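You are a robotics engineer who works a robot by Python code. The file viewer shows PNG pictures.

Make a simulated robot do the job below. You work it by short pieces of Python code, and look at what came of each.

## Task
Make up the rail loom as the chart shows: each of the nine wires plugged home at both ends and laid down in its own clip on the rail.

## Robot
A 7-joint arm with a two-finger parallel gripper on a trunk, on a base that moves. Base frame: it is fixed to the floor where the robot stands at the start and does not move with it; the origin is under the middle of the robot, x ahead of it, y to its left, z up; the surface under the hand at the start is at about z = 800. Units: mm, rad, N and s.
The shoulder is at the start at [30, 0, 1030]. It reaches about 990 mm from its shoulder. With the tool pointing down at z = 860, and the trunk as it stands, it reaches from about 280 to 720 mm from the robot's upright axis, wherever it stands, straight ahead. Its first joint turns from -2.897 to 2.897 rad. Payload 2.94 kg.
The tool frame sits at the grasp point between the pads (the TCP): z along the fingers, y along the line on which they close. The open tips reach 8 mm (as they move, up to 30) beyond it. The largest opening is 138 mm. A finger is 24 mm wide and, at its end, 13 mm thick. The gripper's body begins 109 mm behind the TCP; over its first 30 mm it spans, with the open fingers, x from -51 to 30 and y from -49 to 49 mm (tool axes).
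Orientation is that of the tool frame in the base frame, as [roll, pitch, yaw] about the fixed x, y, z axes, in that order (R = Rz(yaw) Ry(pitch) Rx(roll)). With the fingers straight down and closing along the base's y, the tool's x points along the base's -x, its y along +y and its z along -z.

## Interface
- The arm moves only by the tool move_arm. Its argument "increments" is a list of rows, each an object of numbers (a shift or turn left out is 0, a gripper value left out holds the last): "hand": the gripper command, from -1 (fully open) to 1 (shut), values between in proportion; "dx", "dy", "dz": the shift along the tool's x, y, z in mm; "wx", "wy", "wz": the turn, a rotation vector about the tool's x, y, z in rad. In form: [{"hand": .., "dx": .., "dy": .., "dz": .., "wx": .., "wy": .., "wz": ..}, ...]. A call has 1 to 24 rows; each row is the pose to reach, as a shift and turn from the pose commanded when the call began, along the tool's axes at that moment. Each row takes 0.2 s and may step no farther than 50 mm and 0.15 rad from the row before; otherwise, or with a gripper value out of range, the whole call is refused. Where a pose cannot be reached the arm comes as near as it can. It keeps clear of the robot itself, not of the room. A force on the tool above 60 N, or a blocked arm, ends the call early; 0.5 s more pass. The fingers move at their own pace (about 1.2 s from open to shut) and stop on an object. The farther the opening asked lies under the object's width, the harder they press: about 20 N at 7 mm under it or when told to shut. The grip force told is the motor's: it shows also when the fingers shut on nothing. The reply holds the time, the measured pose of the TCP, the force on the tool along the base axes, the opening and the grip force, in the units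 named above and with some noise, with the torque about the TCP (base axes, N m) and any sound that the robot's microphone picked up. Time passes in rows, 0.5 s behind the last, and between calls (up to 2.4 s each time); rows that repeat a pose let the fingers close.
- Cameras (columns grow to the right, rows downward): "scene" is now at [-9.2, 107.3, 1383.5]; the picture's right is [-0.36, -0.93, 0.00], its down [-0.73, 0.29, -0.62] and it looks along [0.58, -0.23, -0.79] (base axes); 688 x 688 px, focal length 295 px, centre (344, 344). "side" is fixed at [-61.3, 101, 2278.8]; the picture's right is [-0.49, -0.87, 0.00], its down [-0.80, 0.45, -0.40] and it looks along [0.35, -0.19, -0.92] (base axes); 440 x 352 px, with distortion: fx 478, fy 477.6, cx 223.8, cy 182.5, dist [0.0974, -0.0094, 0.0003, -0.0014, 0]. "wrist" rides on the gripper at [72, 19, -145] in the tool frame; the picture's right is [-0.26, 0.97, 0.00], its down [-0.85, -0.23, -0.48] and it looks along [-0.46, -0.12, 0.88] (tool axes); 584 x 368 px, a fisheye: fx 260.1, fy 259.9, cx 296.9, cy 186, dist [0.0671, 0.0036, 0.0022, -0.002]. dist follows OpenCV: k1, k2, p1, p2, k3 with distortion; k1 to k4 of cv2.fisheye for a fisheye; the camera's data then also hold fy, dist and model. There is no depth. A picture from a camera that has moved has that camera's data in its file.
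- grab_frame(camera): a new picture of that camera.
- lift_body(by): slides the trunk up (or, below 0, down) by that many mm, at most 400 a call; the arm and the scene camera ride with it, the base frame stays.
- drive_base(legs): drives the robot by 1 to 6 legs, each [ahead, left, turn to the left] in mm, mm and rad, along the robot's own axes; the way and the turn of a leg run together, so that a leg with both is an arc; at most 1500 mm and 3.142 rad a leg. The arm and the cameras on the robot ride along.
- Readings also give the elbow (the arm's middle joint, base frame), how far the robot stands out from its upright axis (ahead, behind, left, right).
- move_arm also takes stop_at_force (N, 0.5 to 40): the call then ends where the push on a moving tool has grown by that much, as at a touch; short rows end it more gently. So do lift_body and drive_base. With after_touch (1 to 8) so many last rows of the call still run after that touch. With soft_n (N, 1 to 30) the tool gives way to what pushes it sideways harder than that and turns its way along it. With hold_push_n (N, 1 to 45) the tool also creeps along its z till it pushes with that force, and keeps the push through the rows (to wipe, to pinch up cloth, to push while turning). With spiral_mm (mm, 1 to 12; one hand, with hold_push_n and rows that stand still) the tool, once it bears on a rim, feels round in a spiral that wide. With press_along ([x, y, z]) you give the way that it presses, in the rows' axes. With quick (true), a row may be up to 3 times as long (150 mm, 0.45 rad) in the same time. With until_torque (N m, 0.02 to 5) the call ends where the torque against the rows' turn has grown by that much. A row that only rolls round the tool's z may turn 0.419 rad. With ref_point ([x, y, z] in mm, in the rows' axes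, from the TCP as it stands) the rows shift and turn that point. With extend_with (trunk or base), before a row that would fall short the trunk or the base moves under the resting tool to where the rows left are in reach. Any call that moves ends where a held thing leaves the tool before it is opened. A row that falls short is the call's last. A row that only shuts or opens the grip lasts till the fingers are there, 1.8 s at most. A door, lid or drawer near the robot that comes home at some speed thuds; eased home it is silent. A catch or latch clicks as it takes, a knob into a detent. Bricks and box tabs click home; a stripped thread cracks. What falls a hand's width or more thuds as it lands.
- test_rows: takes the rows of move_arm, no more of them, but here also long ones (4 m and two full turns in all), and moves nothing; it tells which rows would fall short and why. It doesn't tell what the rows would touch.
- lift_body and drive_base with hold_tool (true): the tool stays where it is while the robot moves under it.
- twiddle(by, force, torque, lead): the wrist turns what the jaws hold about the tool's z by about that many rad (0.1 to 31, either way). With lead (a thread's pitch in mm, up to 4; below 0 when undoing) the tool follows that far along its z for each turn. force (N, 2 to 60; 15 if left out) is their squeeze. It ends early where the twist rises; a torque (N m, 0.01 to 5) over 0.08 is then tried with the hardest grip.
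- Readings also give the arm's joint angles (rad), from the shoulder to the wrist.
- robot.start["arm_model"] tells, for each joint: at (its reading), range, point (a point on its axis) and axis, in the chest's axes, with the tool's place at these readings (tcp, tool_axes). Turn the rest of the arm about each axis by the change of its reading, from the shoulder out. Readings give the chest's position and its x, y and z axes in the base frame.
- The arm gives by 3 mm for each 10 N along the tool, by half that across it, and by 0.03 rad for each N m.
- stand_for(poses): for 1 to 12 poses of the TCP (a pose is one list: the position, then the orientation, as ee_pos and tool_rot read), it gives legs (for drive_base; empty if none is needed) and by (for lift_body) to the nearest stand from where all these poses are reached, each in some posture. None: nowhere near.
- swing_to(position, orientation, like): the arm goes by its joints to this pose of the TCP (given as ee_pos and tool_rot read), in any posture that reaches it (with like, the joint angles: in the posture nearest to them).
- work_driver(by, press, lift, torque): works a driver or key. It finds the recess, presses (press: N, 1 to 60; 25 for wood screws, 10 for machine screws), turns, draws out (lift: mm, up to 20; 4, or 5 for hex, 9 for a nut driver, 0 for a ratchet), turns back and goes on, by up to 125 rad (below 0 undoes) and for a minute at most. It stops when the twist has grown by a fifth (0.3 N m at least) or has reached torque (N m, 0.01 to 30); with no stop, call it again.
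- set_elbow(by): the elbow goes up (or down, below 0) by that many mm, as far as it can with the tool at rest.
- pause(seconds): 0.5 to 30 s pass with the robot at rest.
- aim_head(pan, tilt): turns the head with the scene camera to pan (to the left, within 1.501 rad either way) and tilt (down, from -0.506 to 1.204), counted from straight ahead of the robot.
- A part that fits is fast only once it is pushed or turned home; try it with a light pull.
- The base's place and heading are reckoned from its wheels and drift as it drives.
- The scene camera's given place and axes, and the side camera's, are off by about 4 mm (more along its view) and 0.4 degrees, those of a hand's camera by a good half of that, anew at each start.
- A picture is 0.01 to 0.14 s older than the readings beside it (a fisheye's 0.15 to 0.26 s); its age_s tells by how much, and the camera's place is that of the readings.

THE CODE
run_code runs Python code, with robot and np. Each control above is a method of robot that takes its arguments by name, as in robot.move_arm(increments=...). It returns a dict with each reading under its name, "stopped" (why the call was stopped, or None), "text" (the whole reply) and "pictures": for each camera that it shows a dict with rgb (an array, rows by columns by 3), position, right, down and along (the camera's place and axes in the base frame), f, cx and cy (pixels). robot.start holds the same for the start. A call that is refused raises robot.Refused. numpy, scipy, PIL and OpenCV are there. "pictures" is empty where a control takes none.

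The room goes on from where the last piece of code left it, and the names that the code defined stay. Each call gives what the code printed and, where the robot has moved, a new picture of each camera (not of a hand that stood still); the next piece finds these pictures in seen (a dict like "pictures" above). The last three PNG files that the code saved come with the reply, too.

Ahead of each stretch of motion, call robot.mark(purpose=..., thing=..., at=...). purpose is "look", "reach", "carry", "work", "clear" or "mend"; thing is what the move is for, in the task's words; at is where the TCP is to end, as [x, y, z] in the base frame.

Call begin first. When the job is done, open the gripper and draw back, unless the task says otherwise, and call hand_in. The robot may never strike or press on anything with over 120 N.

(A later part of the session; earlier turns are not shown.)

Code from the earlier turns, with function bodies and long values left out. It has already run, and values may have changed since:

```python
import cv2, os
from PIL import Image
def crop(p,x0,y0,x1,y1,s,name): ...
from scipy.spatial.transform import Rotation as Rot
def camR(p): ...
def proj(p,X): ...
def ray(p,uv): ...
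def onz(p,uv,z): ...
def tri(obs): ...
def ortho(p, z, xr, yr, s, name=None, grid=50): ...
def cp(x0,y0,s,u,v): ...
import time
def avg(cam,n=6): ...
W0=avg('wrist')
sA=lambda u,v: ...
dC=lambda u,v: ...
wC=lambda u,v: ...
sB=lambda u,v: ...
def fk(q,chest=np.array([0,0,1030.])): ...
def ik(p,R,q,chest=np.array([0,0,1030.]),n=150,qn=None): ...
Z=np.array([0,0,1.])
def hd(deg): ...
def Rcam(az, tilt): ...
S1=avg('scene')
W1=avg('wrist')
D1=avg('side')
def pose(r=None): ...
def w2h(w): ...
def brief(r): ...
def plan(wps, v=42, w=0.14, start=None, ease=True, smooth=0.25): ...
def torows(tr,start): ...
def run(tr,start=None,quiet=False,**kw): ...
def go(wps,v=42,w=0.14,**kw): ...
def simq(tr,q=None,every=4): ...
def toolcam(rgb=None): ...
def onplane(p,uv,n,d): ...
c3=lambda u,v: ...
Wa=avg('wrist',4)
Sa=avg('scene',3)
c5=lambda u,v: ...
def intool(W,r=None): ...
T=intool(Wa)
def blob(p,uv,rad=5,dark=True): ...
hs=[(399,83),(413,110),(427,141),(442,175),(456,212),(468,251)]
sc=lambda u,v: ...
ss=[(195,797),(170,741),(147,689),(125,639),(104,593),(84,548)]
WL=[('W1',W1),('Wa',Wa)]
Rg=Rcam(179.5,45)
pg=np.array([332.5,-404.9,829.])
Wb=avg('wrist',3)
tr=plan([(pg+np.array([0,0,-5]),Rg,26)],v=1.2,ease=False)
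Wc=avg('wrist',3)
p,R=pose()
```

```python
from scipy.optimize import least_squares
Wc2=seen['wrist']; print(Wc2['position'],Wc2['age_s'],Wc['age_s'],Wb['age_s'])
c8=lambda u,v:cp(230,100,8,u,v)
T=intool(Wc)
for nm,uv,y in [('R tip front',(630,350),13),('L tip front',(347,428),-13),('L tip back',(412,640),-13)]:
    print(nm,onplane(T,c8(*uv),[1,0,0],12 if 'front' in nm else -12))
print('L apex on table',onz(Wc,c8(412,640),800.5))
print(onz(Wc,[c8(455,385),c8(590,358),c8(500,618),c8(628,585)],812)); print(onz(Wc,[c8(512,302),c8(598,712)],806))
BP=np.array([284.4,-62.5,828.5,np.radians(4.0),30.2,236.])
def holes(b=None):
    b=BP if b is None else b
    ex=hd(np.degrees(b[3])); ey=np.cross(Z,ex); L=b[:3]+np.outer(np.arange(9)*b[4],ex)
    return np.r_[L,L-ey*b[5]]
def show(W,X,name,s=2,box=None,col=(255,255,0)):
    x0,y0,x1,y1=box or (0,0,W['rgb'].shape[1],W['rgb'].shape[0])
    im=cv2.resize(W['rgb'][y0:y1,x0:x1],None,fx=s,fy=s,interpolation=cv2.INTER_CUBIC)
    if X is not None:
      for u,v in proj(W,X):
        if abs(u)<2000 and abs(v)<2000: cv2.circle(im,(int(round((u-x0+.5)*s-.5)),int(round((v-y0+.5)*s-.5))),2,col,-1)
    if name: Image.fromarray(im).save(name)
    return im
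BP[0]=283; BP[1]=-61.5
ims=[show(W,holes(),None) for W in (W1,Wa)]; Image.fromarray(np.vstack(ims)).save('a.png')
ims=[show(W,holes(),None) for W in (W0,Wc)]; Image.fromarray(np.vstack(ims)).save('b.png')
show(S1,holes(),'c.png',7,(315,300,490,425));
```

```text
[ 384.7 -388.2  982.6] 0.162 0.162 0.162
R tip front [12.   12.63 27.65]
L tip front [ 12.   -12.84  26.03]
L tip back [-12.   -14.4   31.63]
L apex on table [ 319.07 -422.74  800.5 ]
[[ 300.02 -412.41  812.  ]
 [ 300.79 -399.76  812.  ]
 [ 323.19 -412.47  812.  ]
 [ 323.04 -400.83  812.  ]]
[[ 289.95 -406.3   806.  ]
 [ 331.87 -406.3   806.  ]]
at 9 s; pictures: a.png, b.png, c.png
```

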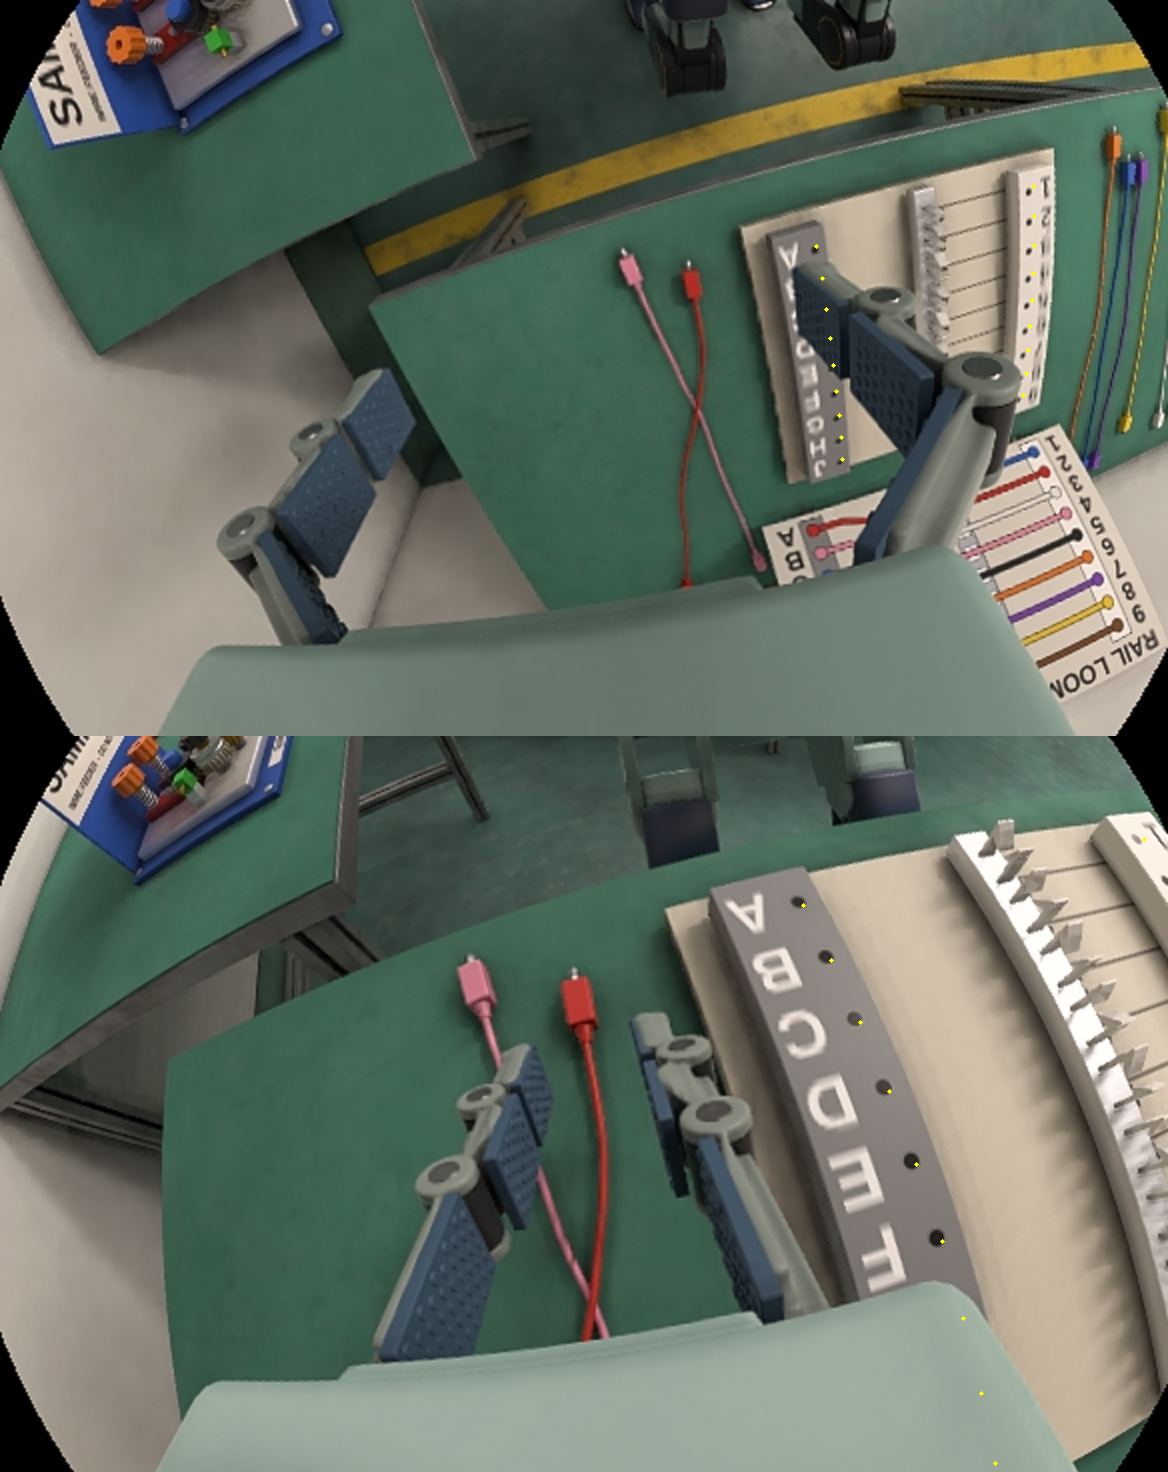

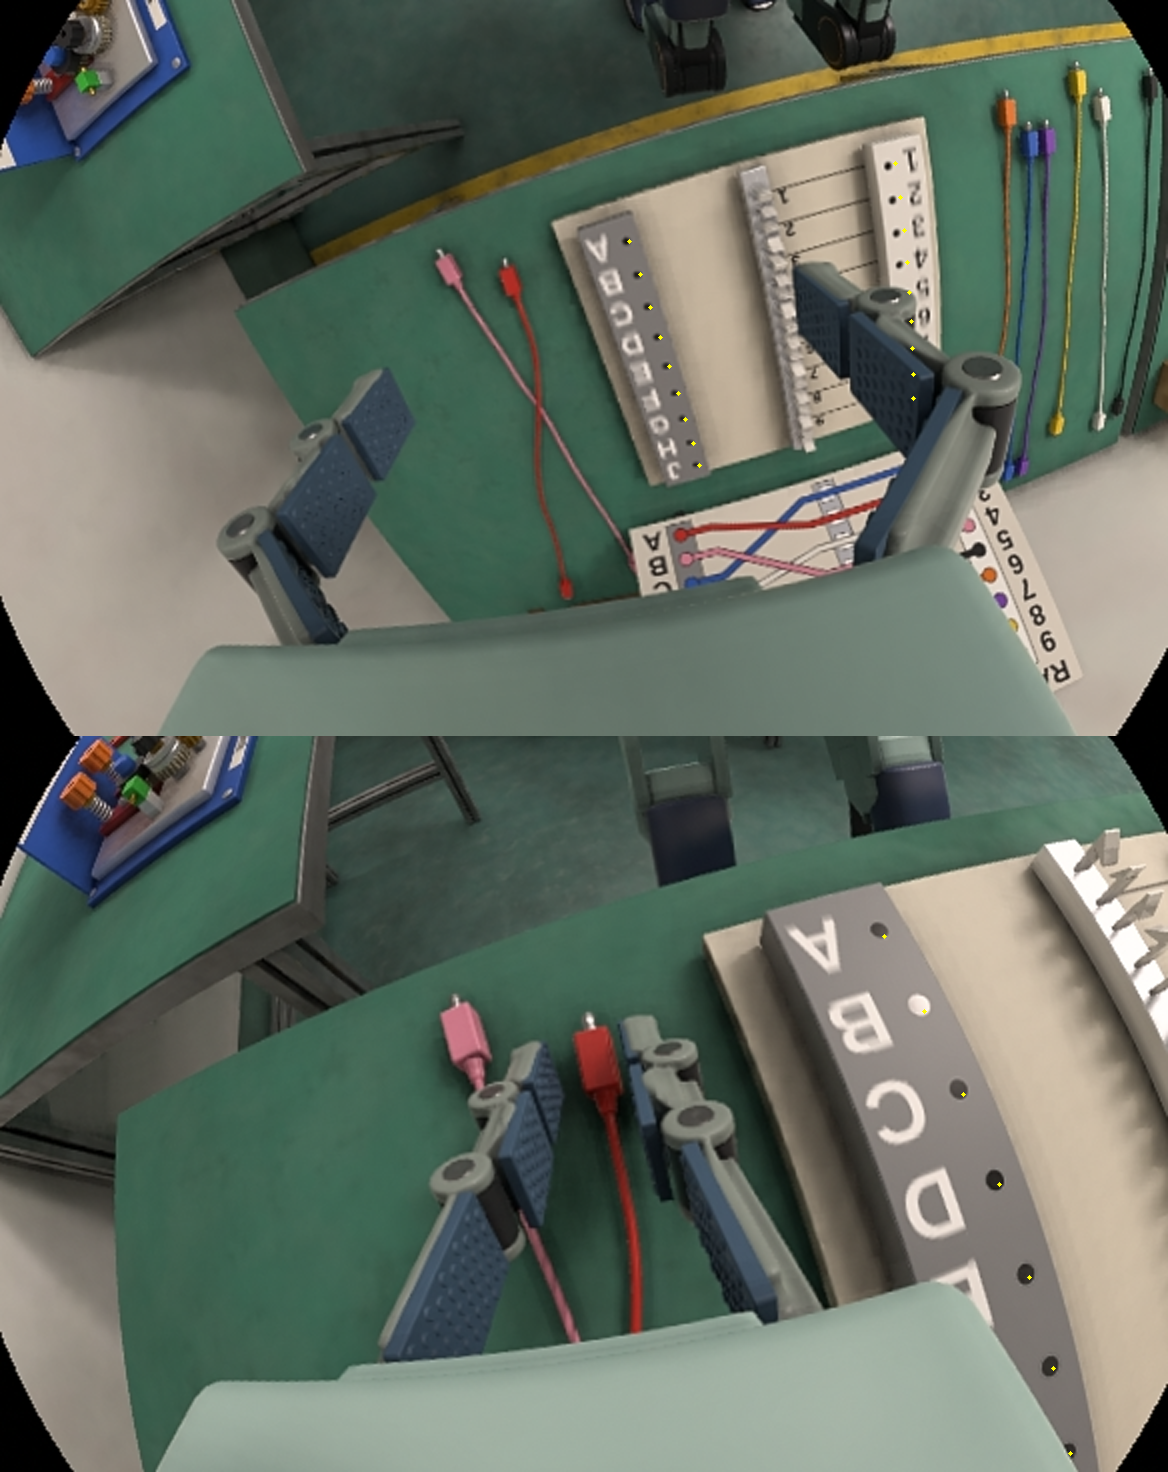

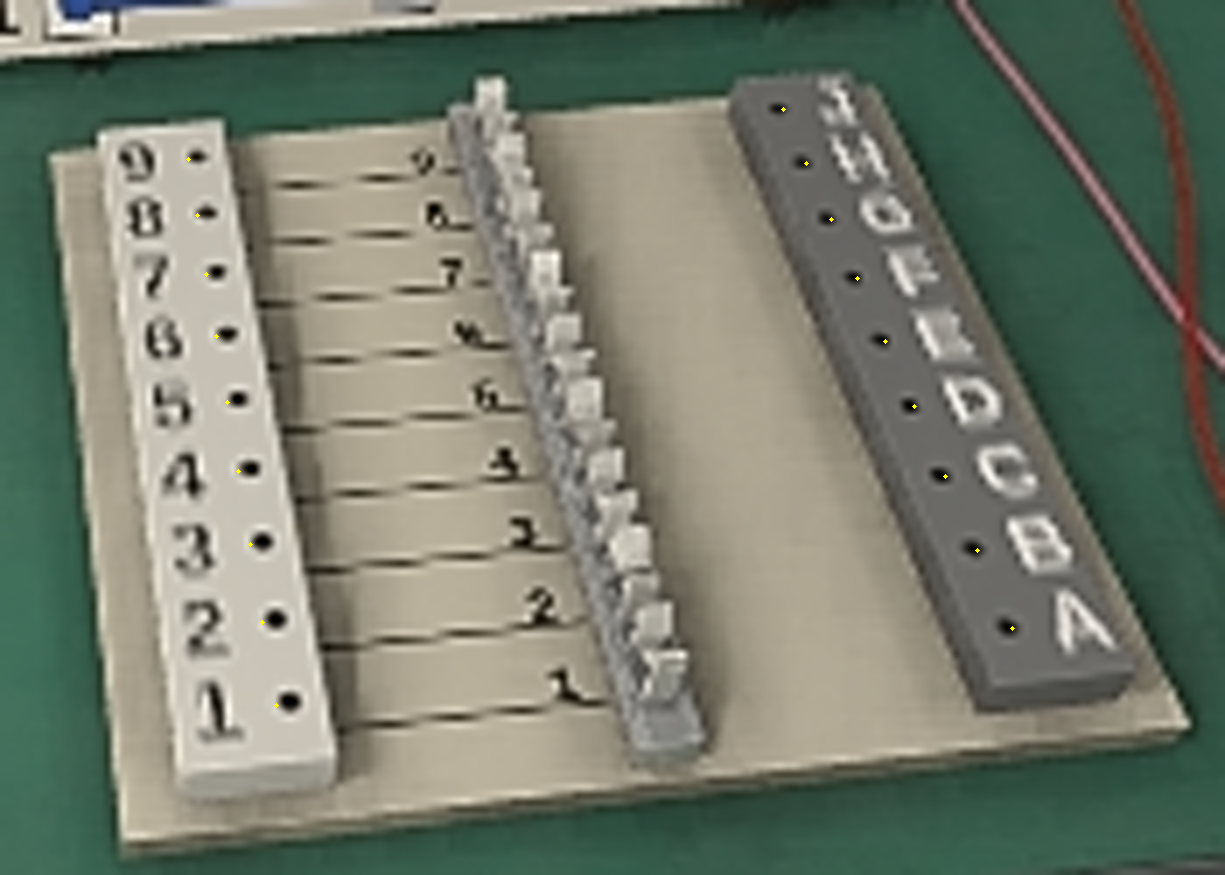

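```python
OBS=[]  # (name,W,{idx:uv})
def detect(W,idx,rad=5,guess=None):
    H=proj(W,holes()); o={}
    for i in idx:
        u=blob(W,guess[i] if guess and i in guess else H[i],rad)
        if u is not None: o[i]=u
    return o
BP[1]=-66.5; BP[5]=231
OBS.append(('W1',W1,detect(W1,[0,1,2,3,4,5,6,9,14,15,16,17],3)))
OBS.append(('Wa',Wa,detect(Wa,[9,10,11,12,13,14],6))); OBS[-1][2][0]=blob(Wa,(568.3,51),3)
OBS.append(('Wc',Wc,detect(Wc,[9,11,12,13,14],7)))
OBS.append(('S1',S1,detect(S1,range(18),2)))
HE=np.zeros(6)
def corr(W,d):
    c=dict(W); M=camR(W); c['position']=W['position']+d[:3]@M; M2=Rot.from_rotvec(d[3:]).as_matrix().T@M
    c['right'],c['down'],c['along']=M2; return c
def ba(verbose=True):
    global BP,HE,PER
    n=len(OBS)
    def f(x):
        b=x[:6]; he=x[6:12]; res=[he[:3]/2.0,he[3:]/0.004]; H=holes(b)
        for k,(nm,W,o) in enumerate(OBS):
            d=x[12+6*k:18+6*k]
            if nm[0]=='S': res+=[d[:3]/4,d[3:]/0.007]; c=corr(W,d)
            else: res+=[d[:3]/0.7,d[3:]/0.002]; c=corr(W,he+d)
            res.append(((proj(c,H[list(o)])-np.array(list(o.values())))/0.25).ravel())
        return np.concatenate(res)
    s=least_squares(f,np.r_[BP,HE,np.zeros(6*n)],x_scale=np.r_[1,1,1,.003,.1,1,np.tile([1,1,1,.003,.003,.003],n+1)],loss='soft_l1',f_scale=2)
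    BP=s.x[:6]; HE=s.x[6:12]; PER=s.x[12:].reshape(n,6)
    if verbose:
        print('board',BP[:3],np.degrees(BP[3]),BP[4:],'HE',HE[:3],HE[3:]*1000)
        for k,(nm,W,o) in enumerate(OBS):
            c=corr(W,PER[k]+(HE if nm[0]!='S' else 0)); e=proj(c,holes()[list(o)])-np.array(list(o.values()))
            print(nm,PER[k][:3],PER[k][3:]*1000,'rms',np.sqrt((e**2).mean()).round(2),'max',np.abs(e).max().round(2))
ba()
```

```text
board [281.95 -70.22 832.93] 3.988271191697242 [ 29.88 229.33] HE [-0.03 -0.59 -0.57] [ 2.46  3.55 -3.97]
W1 [ 0.   -0.13 -0.02] [ 0.2   0.03 -0.95] rms 0.05 max 0.14
Wa [-0.16  0.02 -0.2 ] [ 1.2   0.32 -0.75] rms 0.1 max 0.21
Wc [0.15 0.04 0.16] [-0.78  0.47  0.78] rms 0.18 max 0.38
S1 [ 0.64 -1.55  0.8 ] [-1.64  6.4  -0.85] rms 0.06 max 0.17
at 9 s; pictures: none, as the robot has not moved
```

```python
MR=np.array([[-0.2621,0.9651,0],[-0.8486,-0.2305,-0.4762],[-0.4596,-0.1247,0.8793]]); u_,s_,v_=np.linalg.svd(MR); MR=u_@v_
MP=np.array([71.5,20.3,-144.5])
def vt(W):
    u_,s_,v_=np.linalg.svd(camR(W).T@MR); R=u_@v_; return W['position']-R@MP,R
def tcam(W):
    c=dict(W); c['position']=MP.copy(); c['right'],c['down'],c['along']=MR; return c
def wrist(n=3): return avg('wrist',n)
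for W in (W1,Wa,Wb,Wc): print(vt(W)[0],vt(W)[1][:,2]*100)
CMD=list(vt(Wc))
def move(wps,v=42,w=0.14,ease=True,hold=0,quiet=False,**kw):
    tr=plan(wps,v,w,start=tuple(CMD),ease=ease); tr+= [tr[-1]]*hold
    return runc(tr,quiet=quiet,**kw)
def runc(tr,quiet=False,**kw):
    r=run(tr,start=tuple(CMD),quiet=True,**kw)
    W=robot.grab_frame(camera='wrist')['pictures']['wrist']; p,R=vt(W)
    if r['stopped'] or any(k in kw for k in ('hold_push_n','soft_n')): CMD[0],CMD[1]=p,R
    else: CMD[0],CMD[1]=np.array(tr[-1][0]),tr[-1][1]
    if not quiet:
        if not r['stopped']: brief(r)
        print('   vt',p,'err',p-tr[-1][0],'rot err mrad',(Rot.from_matrix(R@tr[-1][1].T).as_rotvec()*1000).round())
    return r
def grip(w,**kw): return runc([(CMD[0],CMD[1],w)],**kw)
pg=CMD[0]+np.array([1,2,0.8])
robot.mark(purpose='reach',thing='red wire, first plug',at=pg.tolist())
runc([(pg,CMD[1],22)],quiet=True)
r=grip(0)
Wd=wrist(); crop(Wd,250,110,350,210,11,'a.png')
```

```text
[ 222.52 -472.65 1099.5 ] [   0.11   -0.1  -100.  ]
[ 380.18 -399.9   868.95] [-70.78  -1.02 -70.64]
[ 333.74 -406.42  839.02] [-70.73   0.52 -70.69]
[ 332.58 -408.21  830.  ] [-70.92   0.24 -70.5 ]
t 10.5 p [ 332.4 -405.   831.3] z [-0.71  0.01 -0.71] x [-0.71  0.    0.71] F [0.5, -0.2, -0.2] T [-0.03, 0.0, 0.04] w 13.0 ff 19.1 q [ 0.55  0.92  0.17  1.36 -0.4   1.64 -0.24] stop None
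   >> mean force: [-0.1, 0.01, -0.01]
   >> joints allow a turn about the tool's z of: [4.363, -3.142]
   vt [ 333.23 -405.15  831.41] err [-0.35  1.06  0.61] rot err mrad [-0. -2. -2.]
at 11 s; pictures: scene, wrist, side, a.png
```

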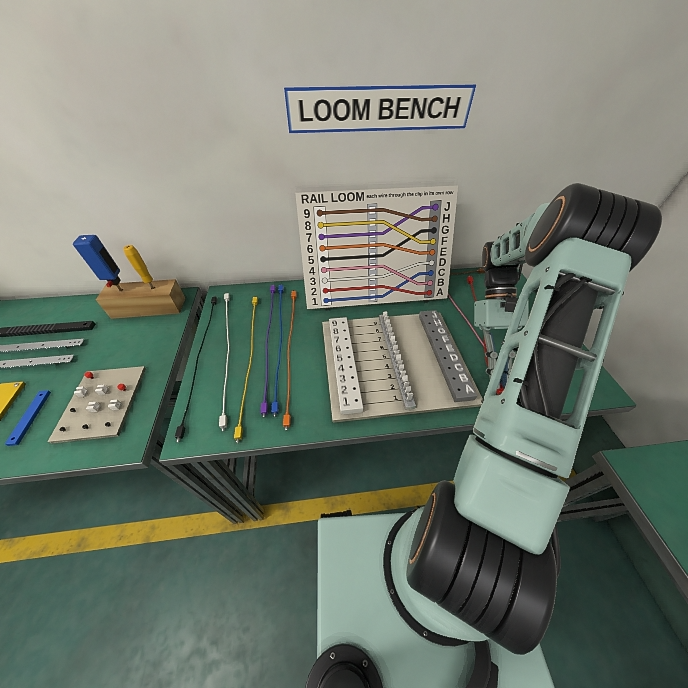

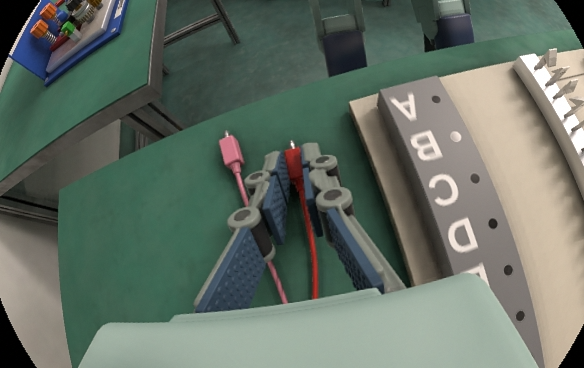

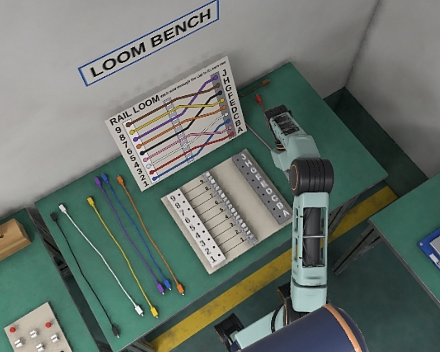

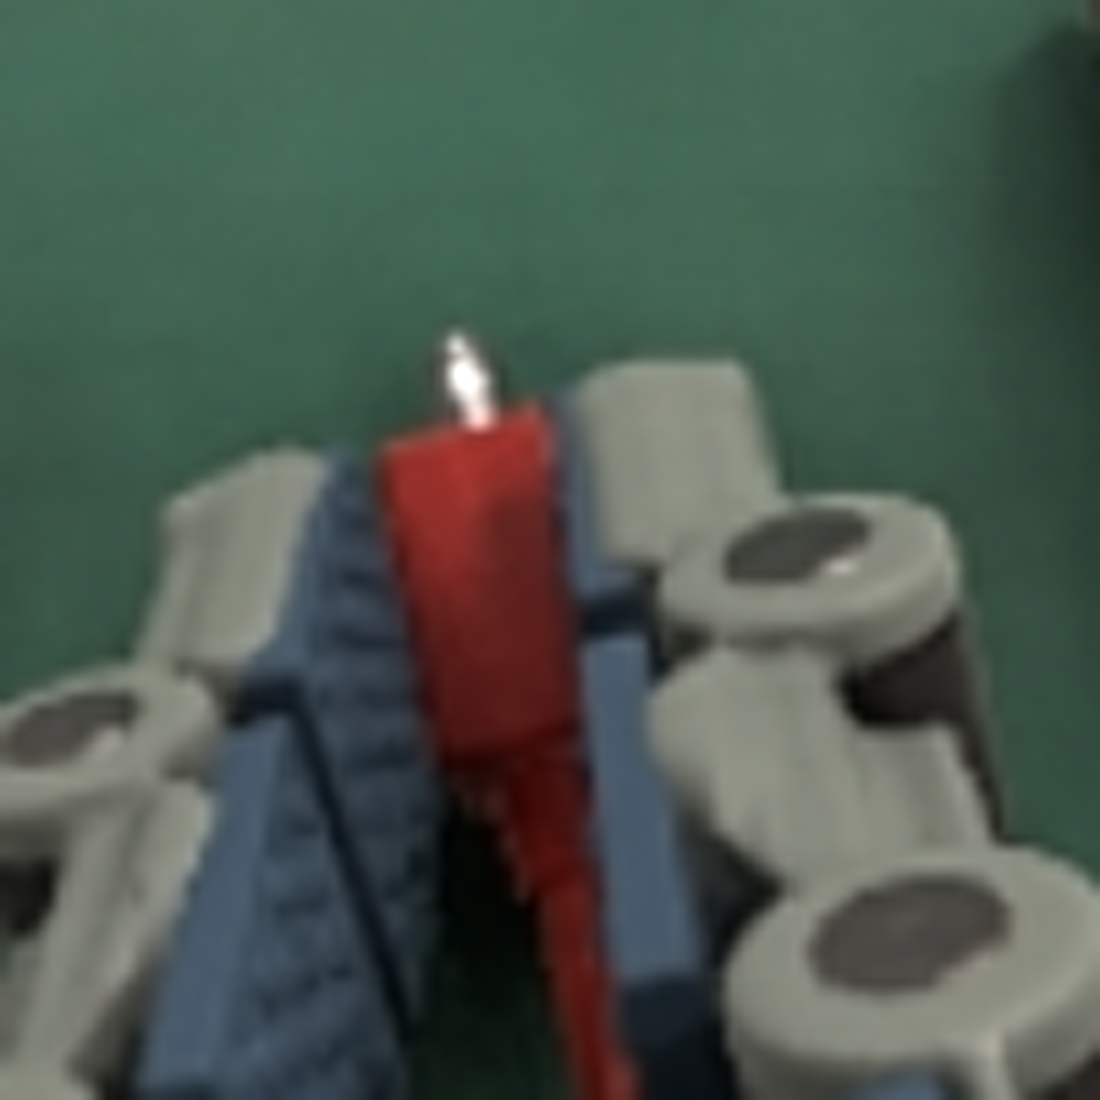

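```python
def cw(W): return corr(W,HE)
def pin_in_tool(W,uv,z=806.7):
    p,R=vt(W); X=onz(W,uv,z); return R.T@(X-p)
c11=lambda u,v:cp(250,110,11,u,v)
TIP=pin_in_tool(Wd,c11(455,331)); print('tip',TIP, [pin_in_tool(Wd,c11(*u),813) for u in [(380,447),(545,402),(440,760)]])
PAX=vt(Wd)[1].T@hd(179.8); print(PAX)
p0=CMD[0].copy()
tr=plan([(p0+np.array([-10,2,45]),Rcam(178,38)),(np.array([295,-375,965.]),Rcam(160,-5)),(np.array([290,-320,1020.]),Rcam(130,-42))],start=tuple(CMD),v=40,w=0.13)
simq(tr)
robot.mark(purpose='carry',thing='red wire, first plug to socket 2',at=[310,-50,860])
r=runc(tr)
Sa=avg('scene',3); Da=avg('side',3); We=wrist()
crop(Sa,380,200,620,440,5,'a.png'); crop(Da,200,70,400,270,5,'b.png')
```

```text
tip [11.86 -0.66 46.86] [array([ 9.01, -6.41, 35.08]), array([ 9.14,  5.03, 35.23]), array([-6.94, -6.37, 19.1 ])]
[ 0.71 -0.    0.71]
0 [ 329. -406.  850.] [ 0.53  0.85  0.13  1.41 -0.36  1.6  -0.27] 0.0 0.0 wr [ 513. -408. 1051.]
4 [ 305. -392.  932.] [ 0.61  0.34  0.06  1.82 -0.15  1.24 -0.28] 0.0 0.0 wr [ 378. -399. 1194.]
8 [ 294. -369.  975.] [ 0.65 -0.08  0.03  2.18  0.02  0.85 -0.21] 0.0 0.0 wr [ 251. -343. 1242.]
12 [ 290. -335. 1010.] [ 0.68 -0.43  0.25  2.48 -0.2   0.54  0.47] 0.0 0.0 wr [ 186. -228. 1237.]
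14 [ 290. -320. 1020.] [ 0.77 -0.54  0.45  2.56 -0.33  0.46  0.82] 0.0 0.0 wr [ 173. -181. 1222.]
t 15.4 p [ 290.2 -318.2 1019.8] z [ 0.43 -0.51 -0.75] x [-0.47  0.58 -0.67] F [-0.9, 0.2, -1.0] T [-0.01, -0.01, 0.0] w 13.0 ff 20.0 q [ 0.01 -0.47 -0.09  2.56 -0.9   0.7   1.39] stop None
   >> joints allow a turn about the tool's z of: [0.0, 0.0]
   vt [ 288.87 -317.4  1021.34] err [-1.13  2.6   1.34] rot err mrad [ 5.  2. -7.]
at 15 s; pictures: scene, wrist, side, a.png, b.png
```

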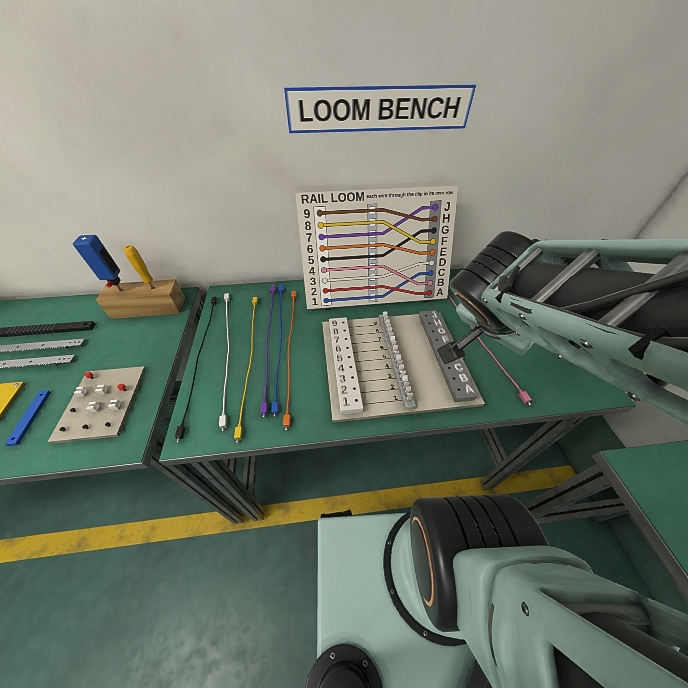

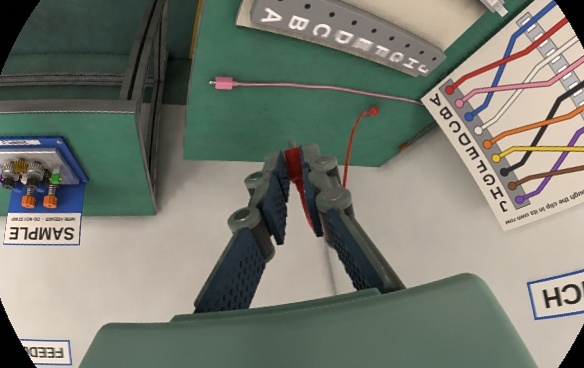

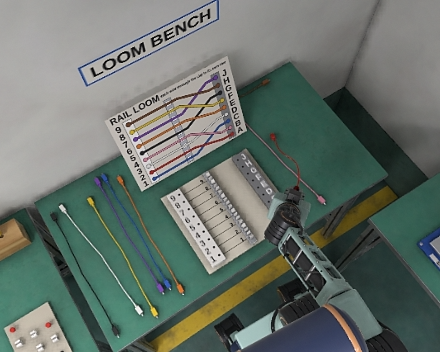

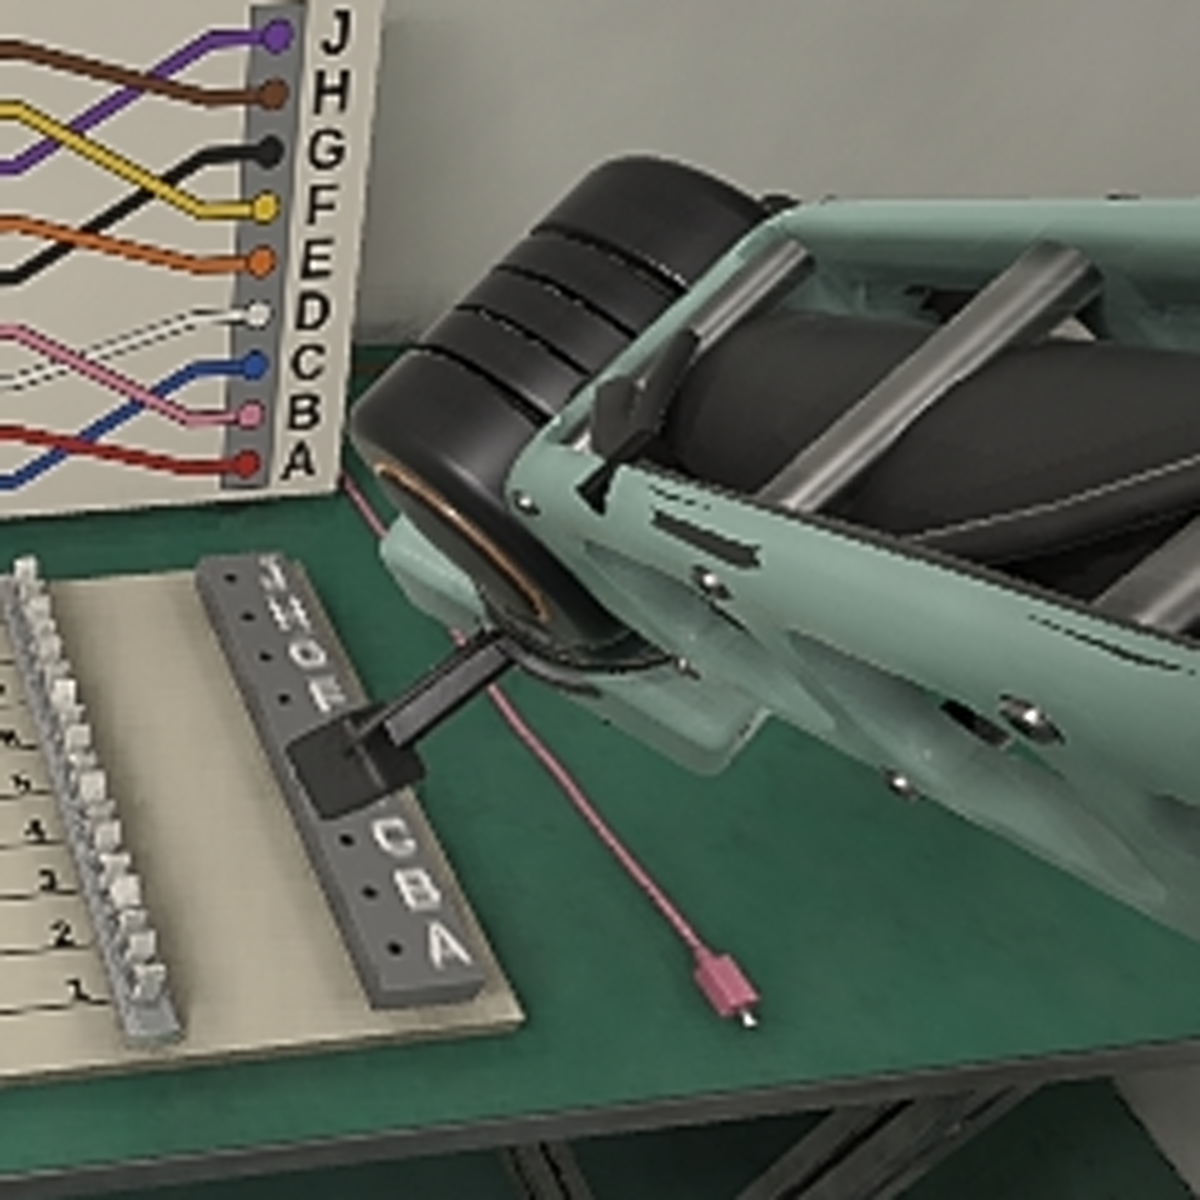

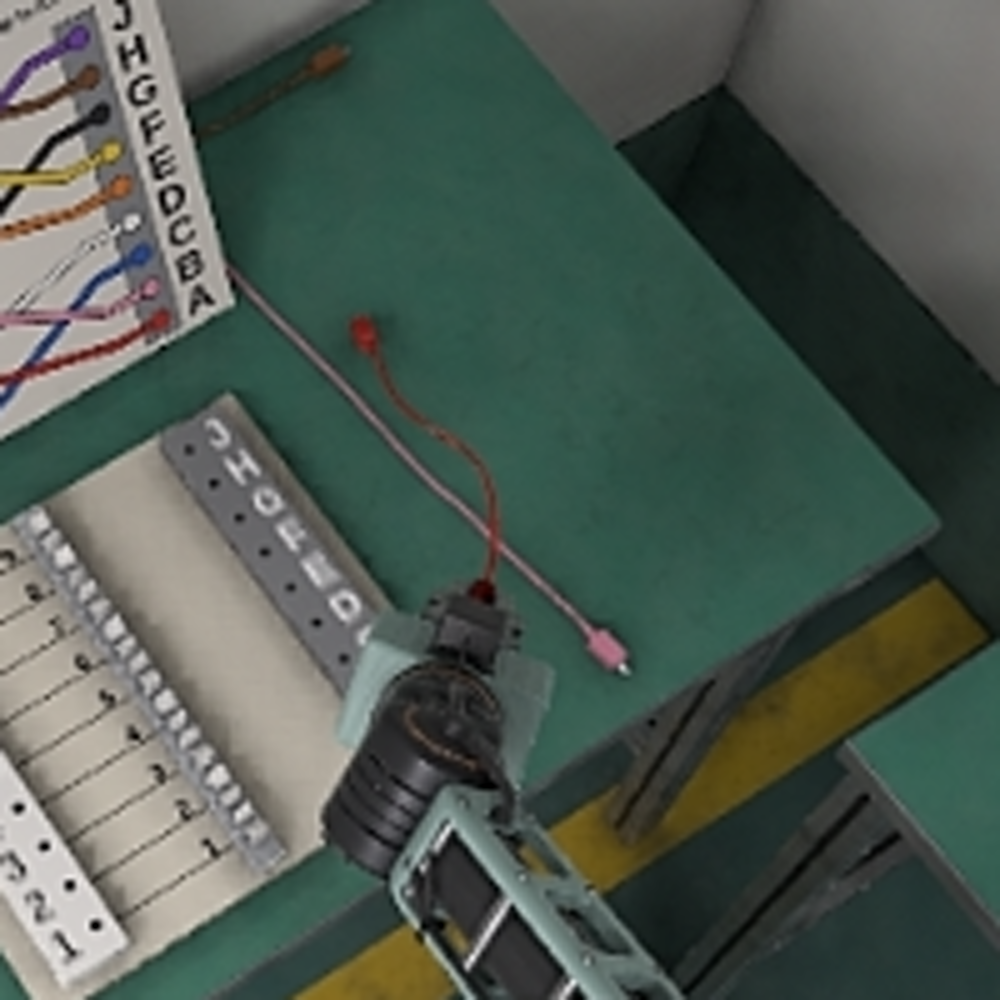

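```python
ex=hd(np.degrees(BP[3])); ey=np.cross(Z,ex); O=BP[:3].copy()
def toB(X): X=np.atleast_2d(X); return np.c_[(X-O)@ex,(X-O)@ey,X[:,2]]
def fromB(u,v,z): return np.array([O[0],O[1],0])+u*ex+v*ey+z*Z
def sstep(x,a,b,w=4): return np.clip((x-a)/w+1,0,1)*np.clip((b-x)/w+1,0,1)
def hfield(X):
    b=toB(X); u,v=b[:,0],b[:,1]; inu=sstep(u,-22,262)
    h=800+8*sstep(u,-30,270)*sstep(v,-290,60)+inu*(24*sstep(v,-13,37,8)+24*sstep(v,-267,-217,8)+28*sstep(v,-121,-109,10))
    return h
class Cable:
    def __init__(s,pts,Lg=55,mp=200,mu=0.6,L=None,n=46):
        pts=np.array(pts,float); d=np.r_[0,np.cumsum(np.linalg.norm(np.diff(pts,axis=0),axis=1))]
        s.L=L or d[-1]; s.n=n; s.l=s.L/n; t=np.linspace(0,d[-1],n+1); s.x=np.array([np.interp(t,d,pts[:,k]) for k in range(3)]).T; s.v=0*s.x
        a=np.linspace(0,s.L,n+1); e=np.minimum(a,s.L-a); s.m=np.full(n+1,s.l); pl=(e>5)&(e<36); s.m[pl]+=mp*2/pl.sum()
        s.r=np.where(pl,6.7,2.0); s.mu=mu; g=9810; EI=g*Lg**3; D=np.zeros((n-1,n+1))
        for i in range(n-1): D[i,i:i+3]=[1,-2,1]
        k=np.where(e[1:-1]<38,200,1.)*EI/s.l**3; s.K=D.T@(k[:,None]*D); s.N=np.zeros(n+1); s.lam=np.zeros(n); s.fix={}
    def step(s,dt=0.02):
        n=s.n; x0=s.x.copy(); xt=x0+dt*s.v*0.85; xt[:,2]-=dt*dt*9810; x=x0+dt*s.v*0.85
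        for it in range(5):
            pen=hfield(x)+s.r-x[:,2]; act=pen>-1e-3; kc=2e6*act; N=np.where(act,np.maximum(s.N,0),0)
            sl=np.linalg.norm((x-x0)[:,:2],axis=1); wf=s.mu*N/np.maximum(sl,0.02)
            t=np.diff(x,axis=0); ln=np.linalg.norm(t,axis=1); t/=ln[:,None]
            G=np.zeros((n,n+1)); G[np.arange(n),np.arange(n)]=-1; G[np.arange(n),np.arange(n)+1]=1
            Kg=G.T@((np.abs(s.lam)/s.l)[:,None]*G)
            A=np.zeros((4*n+3,4*n+3)); b=np.zeros(4*n+3); wx=np.zeros(n+1); fx=np.zeros((n+1,3))
            for i,p in s.fix.items(): wx[i]=1e10; fx[i]=p
            for k in range(3):
                sl_=slice(k*(n+1),(k+1)*(n+1)); w=wf if k<2 else kc; tg=x0[:,k] if k<2 else x[:,2]+pen
                A[sl_,sl_]=s.K+Kg+np.diag(s.m/dt**2+w+wx); b[sl_]=s.m/dt**2*xt[:,k]+w*tg+wx*fx[:,k]+Kg@x[:,k]
                A[3*n+3:,sl_]=G*t[:,k:k+1]; A[sl_,3*n+3:]=(G*t[:,k:k+1]).T
            A[3*n+3:,3*n+3:]=-1e-9*np.eye(n); b[3*n+3:]=s.l
            sol=np.linalg.solve(A,b); xn=sol[:3*n+3].reshape(3,n+1).T; s.lam=sol[3*n+3:]
            s.N=0.5*s.N+0.5*np.clip(kc*(x[:,2]+pen-xn[:,2]),0,6e6); x=xn
        s.v=(x-x0)/dt; s.x=x
    def hold(s,tip,ax,end=0):
        for i in range(4): s.fix[i if end==0 else s.n-i]=tip-ax*s.l*i
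    def follow(s,start,tr,tip,pax,end=0,settle=15,log=None):
        pp,RR=start
        for p,R,w in tr:
            a0,a1=pp+RR@tip,p+R@tip; b0,b1=RR@pax,R@pax
            for k in range(1,11):
                ax=b0+(b1-b0)*k/10; s.hold(a0+(a1-a0)*k/10,ax/np.linalg.norm(ax),end); s.step()
            pp,RR=p,R
            if log is not None: log.append(s.x.copy())
        for k in range(settle): s.step()
        return s
import copy
tr_lift=tr; st_lift=vt(Wd)
red0=[(290,-406.3,806.7),(332,-406.3,806),(380,-405,802),(450,-425,803),(540,-452,802),(640,-460,802),(712,-468,806),(757,-474,806.7)]
print('far plug now',onz(We,(373,112),807), onz(Da,cp(200,70,5,364,332),807), 'before',onz(D1,(258.5,99),807),onz(S1,(471,281),807))
t0=time.time(); ims=[]
for Lg,mp,mu in [(40,200,.7),(60,200,.7),(80,200,.7),(60,80,.7)]:
    c=Cable(red0,Lg,mp,mu).follow(st_lift,tr_lift,TIP,PAX); print(Lg,mp,mu,c.L,c.x[-3],c.x[:,2].max(),time.time()-t0)
    ims.append(np.hstack([show(Da,c.x+[-8,-5,0],None,4,(250,120,330,210)),show(We,c.x,None,2,(280,90,420,270))]))
Image.fromarray(np.vstack([np.hstack(ims[:2]),np.hstack(ims[2:])])).save('a.png')
crop(We,250,90,400,260,7,'b.png')
```

```text
far plug now [ 572.52 -447.04  807.  ] [ 563.26 -443.04  807.  ] before [ 717.34 -478.39  807.  ] [ 714.78 -470.84  807.  ]
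40 200 0.7 475.2423501276488 [ 612.4  -446.24  806.25] 1018.4955453832814 0.7762105464935303
60 200 0.7 475.2423501276488 [ 608.52 -444.83  806.29] 1024.8895344283924 1.5564091205596924
80 200 0.7 475.2423501276488 [ 603.65 -443.11  806.84] 1032.5225151733587 2.315977096557617
60 80 0.7 475.2423501276488 [ 596.52 -444.45  806.43] 1025.6780695565117 3.2437572479248047
at 15 s; pictures: a.png, b.png
```

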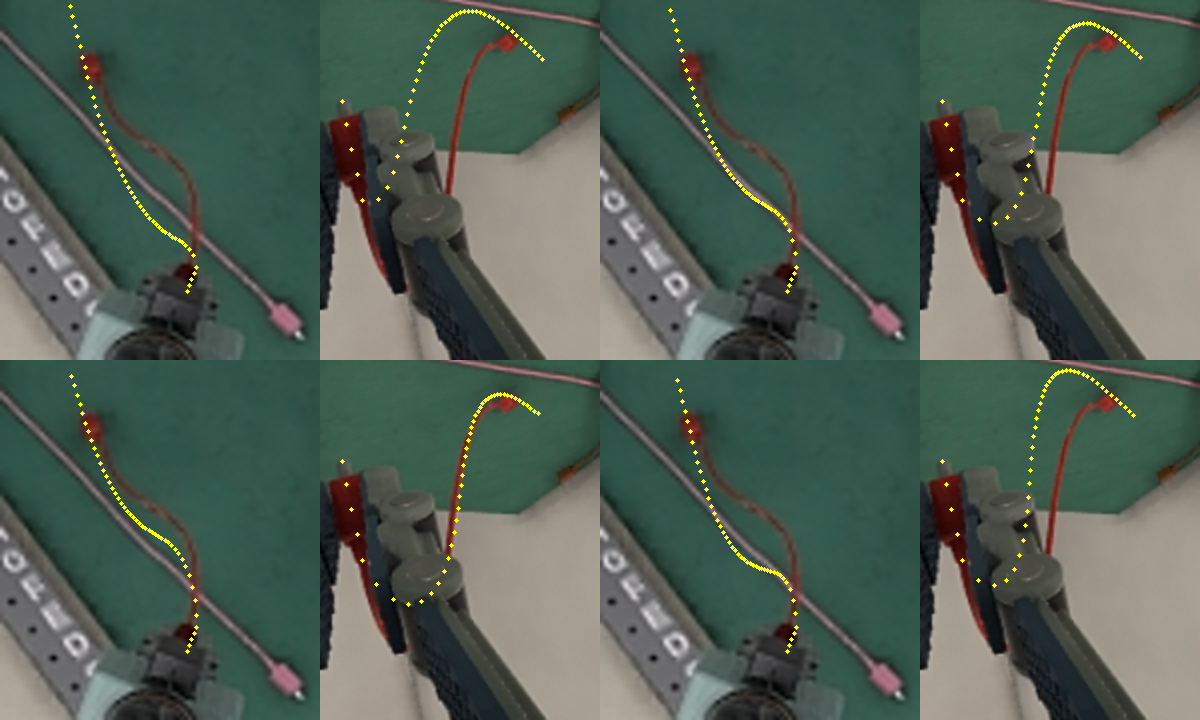

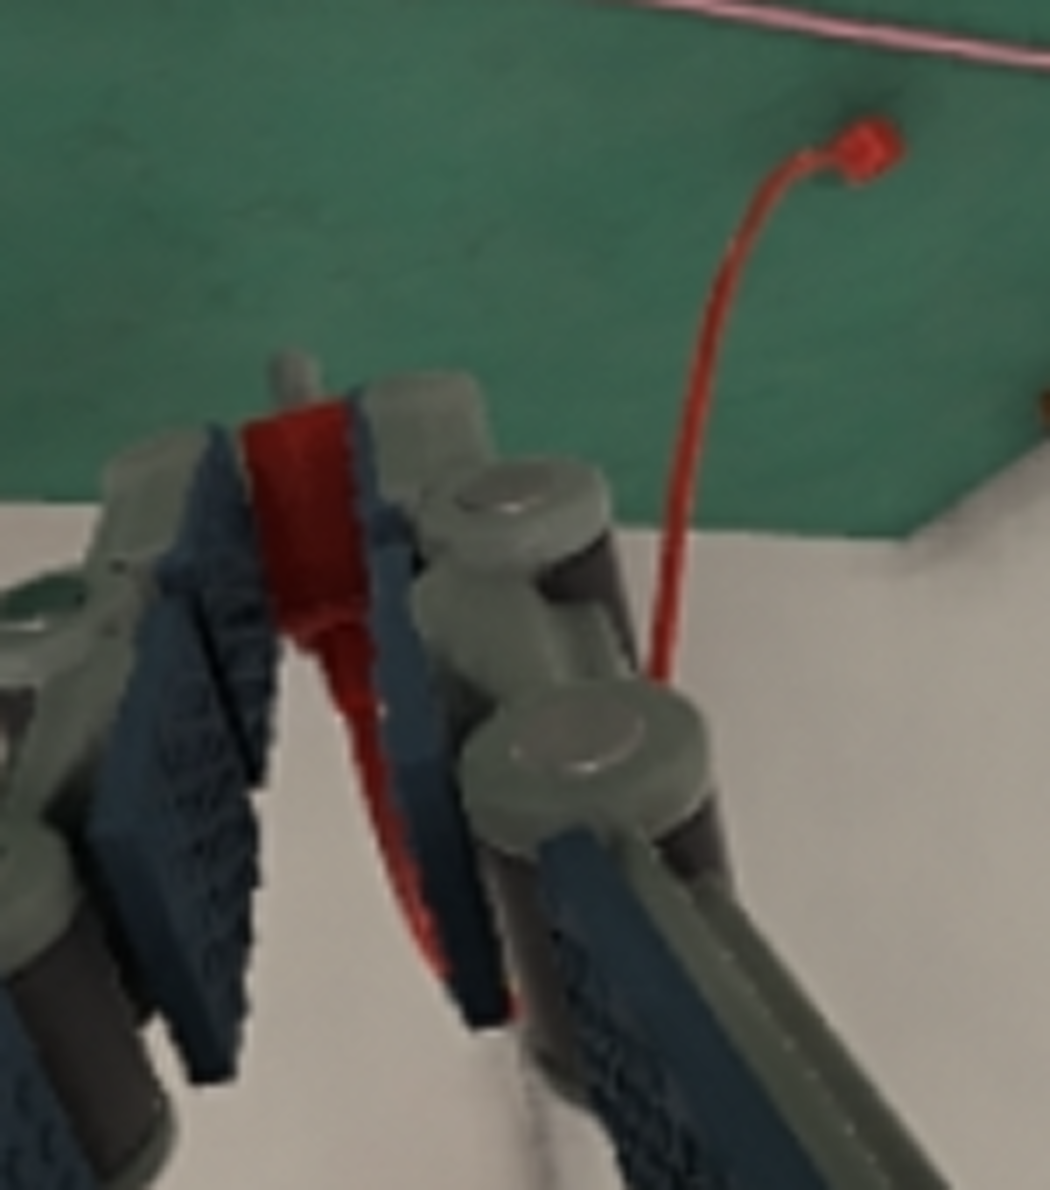

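```python
red0=[(290,-406.3,806.7),(332,-406.3,806),(380,-405,802),(450,-425,803),(540,-452,802),(640,-461,802),(700,-469,806),(742,-474,806.7)]
ims=[]
for Lg,mp,mu in [(90,200,.7),(110,200,.7),(110,400,.7),(130,400,.7)]:
    c=Cable(red0,Lg,mp,mu).follow(st_lift,tr_lift,TIP,PAX); print(Lg,mp,mu,c.L,c.x[-3],c.x[:,2].max())
    ims.append(np.hstack([show(Da,c.x+[-8,-5,0],None,4,(250,120,330,210)),show(We,c.x,None,2,(280,90,420,270))]))
Image.fromarray(np.vstack([np.hstack(ims[:2]),np.hstack(ims[2:])])).save('a.png')
```

```text
90 200 0.7 460.33534842346313 [ 588.   -441.79  808.81] 1035.501942452245
110 200 0.7 460.33534842346313 [ 578.2  -439.61  811.74] 1043.7720214780582
110 400 0.7 460.33534842346313 [ 584.07 -439.54  810.78] 1040.7176090333276
130 400 0.7 460.33534842346313 [ 571.27 -437.03  813.8 ] 1048.0127587232173
at 15 s; pictures: a.png
```

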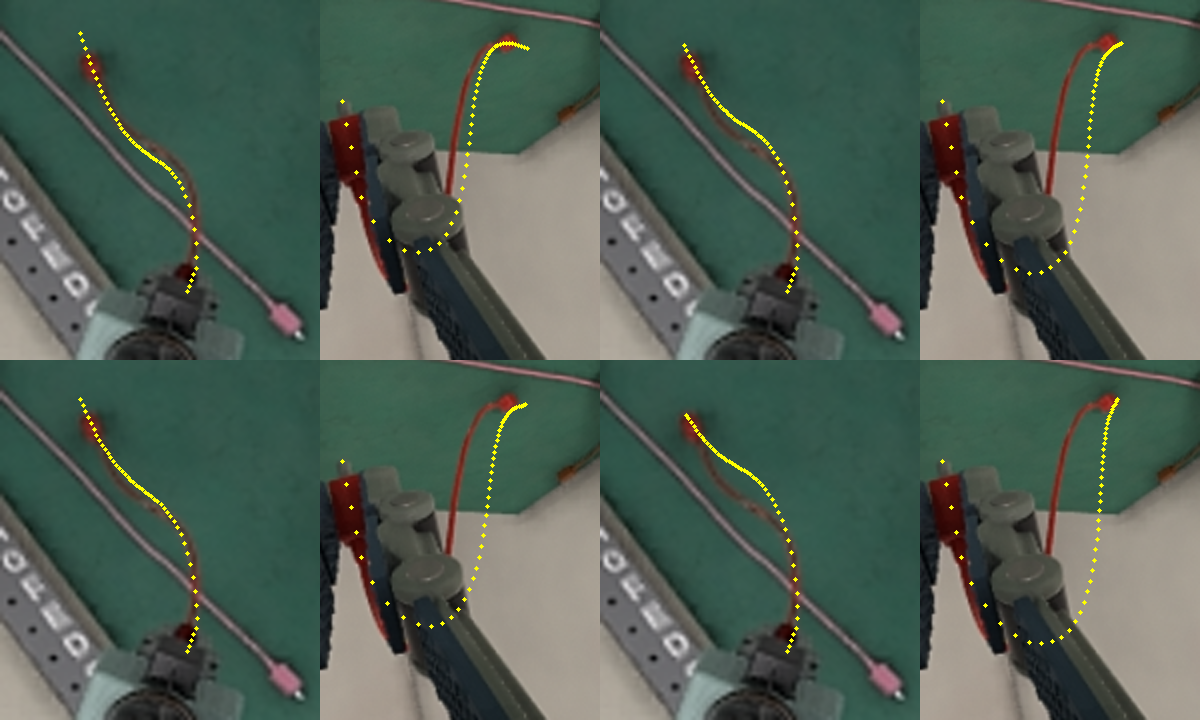

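```python
CP=dict(Lg=90,mp=160,mu=0.6)
red0[-1]=(737,-473.5,806.7)
c_red=Cable(red0,**CP).follow(st_lift,tr_lift,TIP,PAX); print(c_red.x[-3])
BAZ=np.degrees(BP[3])
def Rins(side,a=45): return Rcam(BAZ+(90 if side=='L' else 270),-a)
def plot(cs,name,extra=None):
    s=1.3; im=np.full((int(620*s),int(1000*s),3),255,np.uint8); sd=np.full((int(400*s),int(1000*s),3),255,np.uint8)
    f=lambda X:(int((400-X[1])*s),int((800-X[0])*s)); g=lambda X:(int((400-X[1])*s),int((1190-X[2])*s))
    for (u0,u1,v0,v1) in [(-30,270,-290,60),(-22,262,-13,37),(-22,262,-267,-217),(-22,262,-125,-105)]:
        cv2.polylines(im,[np.array([f(fromB(u,v,0)) for u,v in [(u0,v0),(u1,v0),(u1,v1),(u0,v1)]])],True,(120,120,120))
    for h in holes(): cv2.circle(im,f(h),3,(0,0,0),-1); cv2.circle(sd,g(h),2,(0,0,0),-1)
    cv2.line(im,f((592,52,0)),f((625,-370,0)),(0,0,0),3); cv2.line(im,f((190,370,0)),f((258,-690,0)),(0,120,0),2); cv2.line(sd,g((0,400,800)),g((0,-600,800)),(0,120,0),1)
    for X,col in cs:
        cv2.polylines(im,[np.array([f(p) for p in X])],False,col,2); cv2.polylines(sd,[np.array([g(p) for p in X])],False,col,2)
        cv2.circle(im,f(X[-3]),5,col,-1); cv2.circle(sd,g(X[-3]),5,col,-1)
    Image.fromarray(np.vstack([im,sd])).save(name)
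def simplot(c,tr,tip,pax,name='a.png',end=0,every=3,start=None):
    c=copy.deepcopy(c); log=[c.x.copy()]; c.follow(start or tuple(CMD),tr,tip,pax,end=end,log=log); log.append(c.x.copy())
    n=len(log); plot([(log[i],(int(255*i/n),0,int(255*(1-i/n)))) for i in list(range(0,n-1,every))+[n-1]],name)
    print('free plug',c.x[-3],'dir',np.degrees(np.arctan2(*(c.x[-1]-c.x[-4])[[1,0]])).round(),'top',c.x[:,2].max().round()); return c
RL=Rins('L'); H=holes(); pin=H[1]-RL@TIP; print(pin)
tr=plan([(np.array([285,-285,1095.]),Rcam(100,-45)),(np.array([300,-170,1040.]),RL),(pin+np.array([0,-15,70]),RL),(pin+np.array([0,0,14]),RL)],start=tuple(CMD),v=32,w=0.12)
simq(tr); c2=simplot(c_red,tr,TIP,PAX); print(len(tr))
print(robot.test_rows(increments=torows(tr,tuple(CMD))[:24])['text'])
```

```text
[ 580.02 -440.98  808.96]
[310.7  -43.4  874.46]
0 [ 288. -319. 1036.] [ 0.03 -0.47 -0.05  2.52 -0.87  0.77  1.4 ] 0.0 0.0 wr [ 179. -172. 1237.]
4 [ 285. -282. 1095.] [ 0.04 -0.28  0.22  2.23 -0.76  1.29  1.83] 0.0 0.0 wr [ 253.  -93. 1287.]
8 [ 300. -169. 1040.] [-0.25  0.    0.28  2.13 -0.69  1.46  2.28] 0.0 0.0 wr [ 287.   23. 1232.]
12 [310. -69. 963.] [-0.62  0.29  0.12  2.02 -0.62  1.43  2.53] 0.0 0.0 wr [ 297.  122. 1155.]
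15 [311. -43. 888.] [-0.81  0.47 -0.05  2.01 -0.58  1.28  2.62] 0.0 0.0 wr [ 297.  148. 1081.]
free plug [ 473.57 -383.38  808.91] dir -57.0 top 924.0
16
would fall short: row 4, 14, 15, 16 (row 4: the arm would meet the robot's body; short by 7.0 mm and 0.052 rad; another posture of the arm reaches the last pose; with extend_with the robot looks for a place from which the rows are in reach)
at 15 s; pictures: scene, wrist, side, a.png
```

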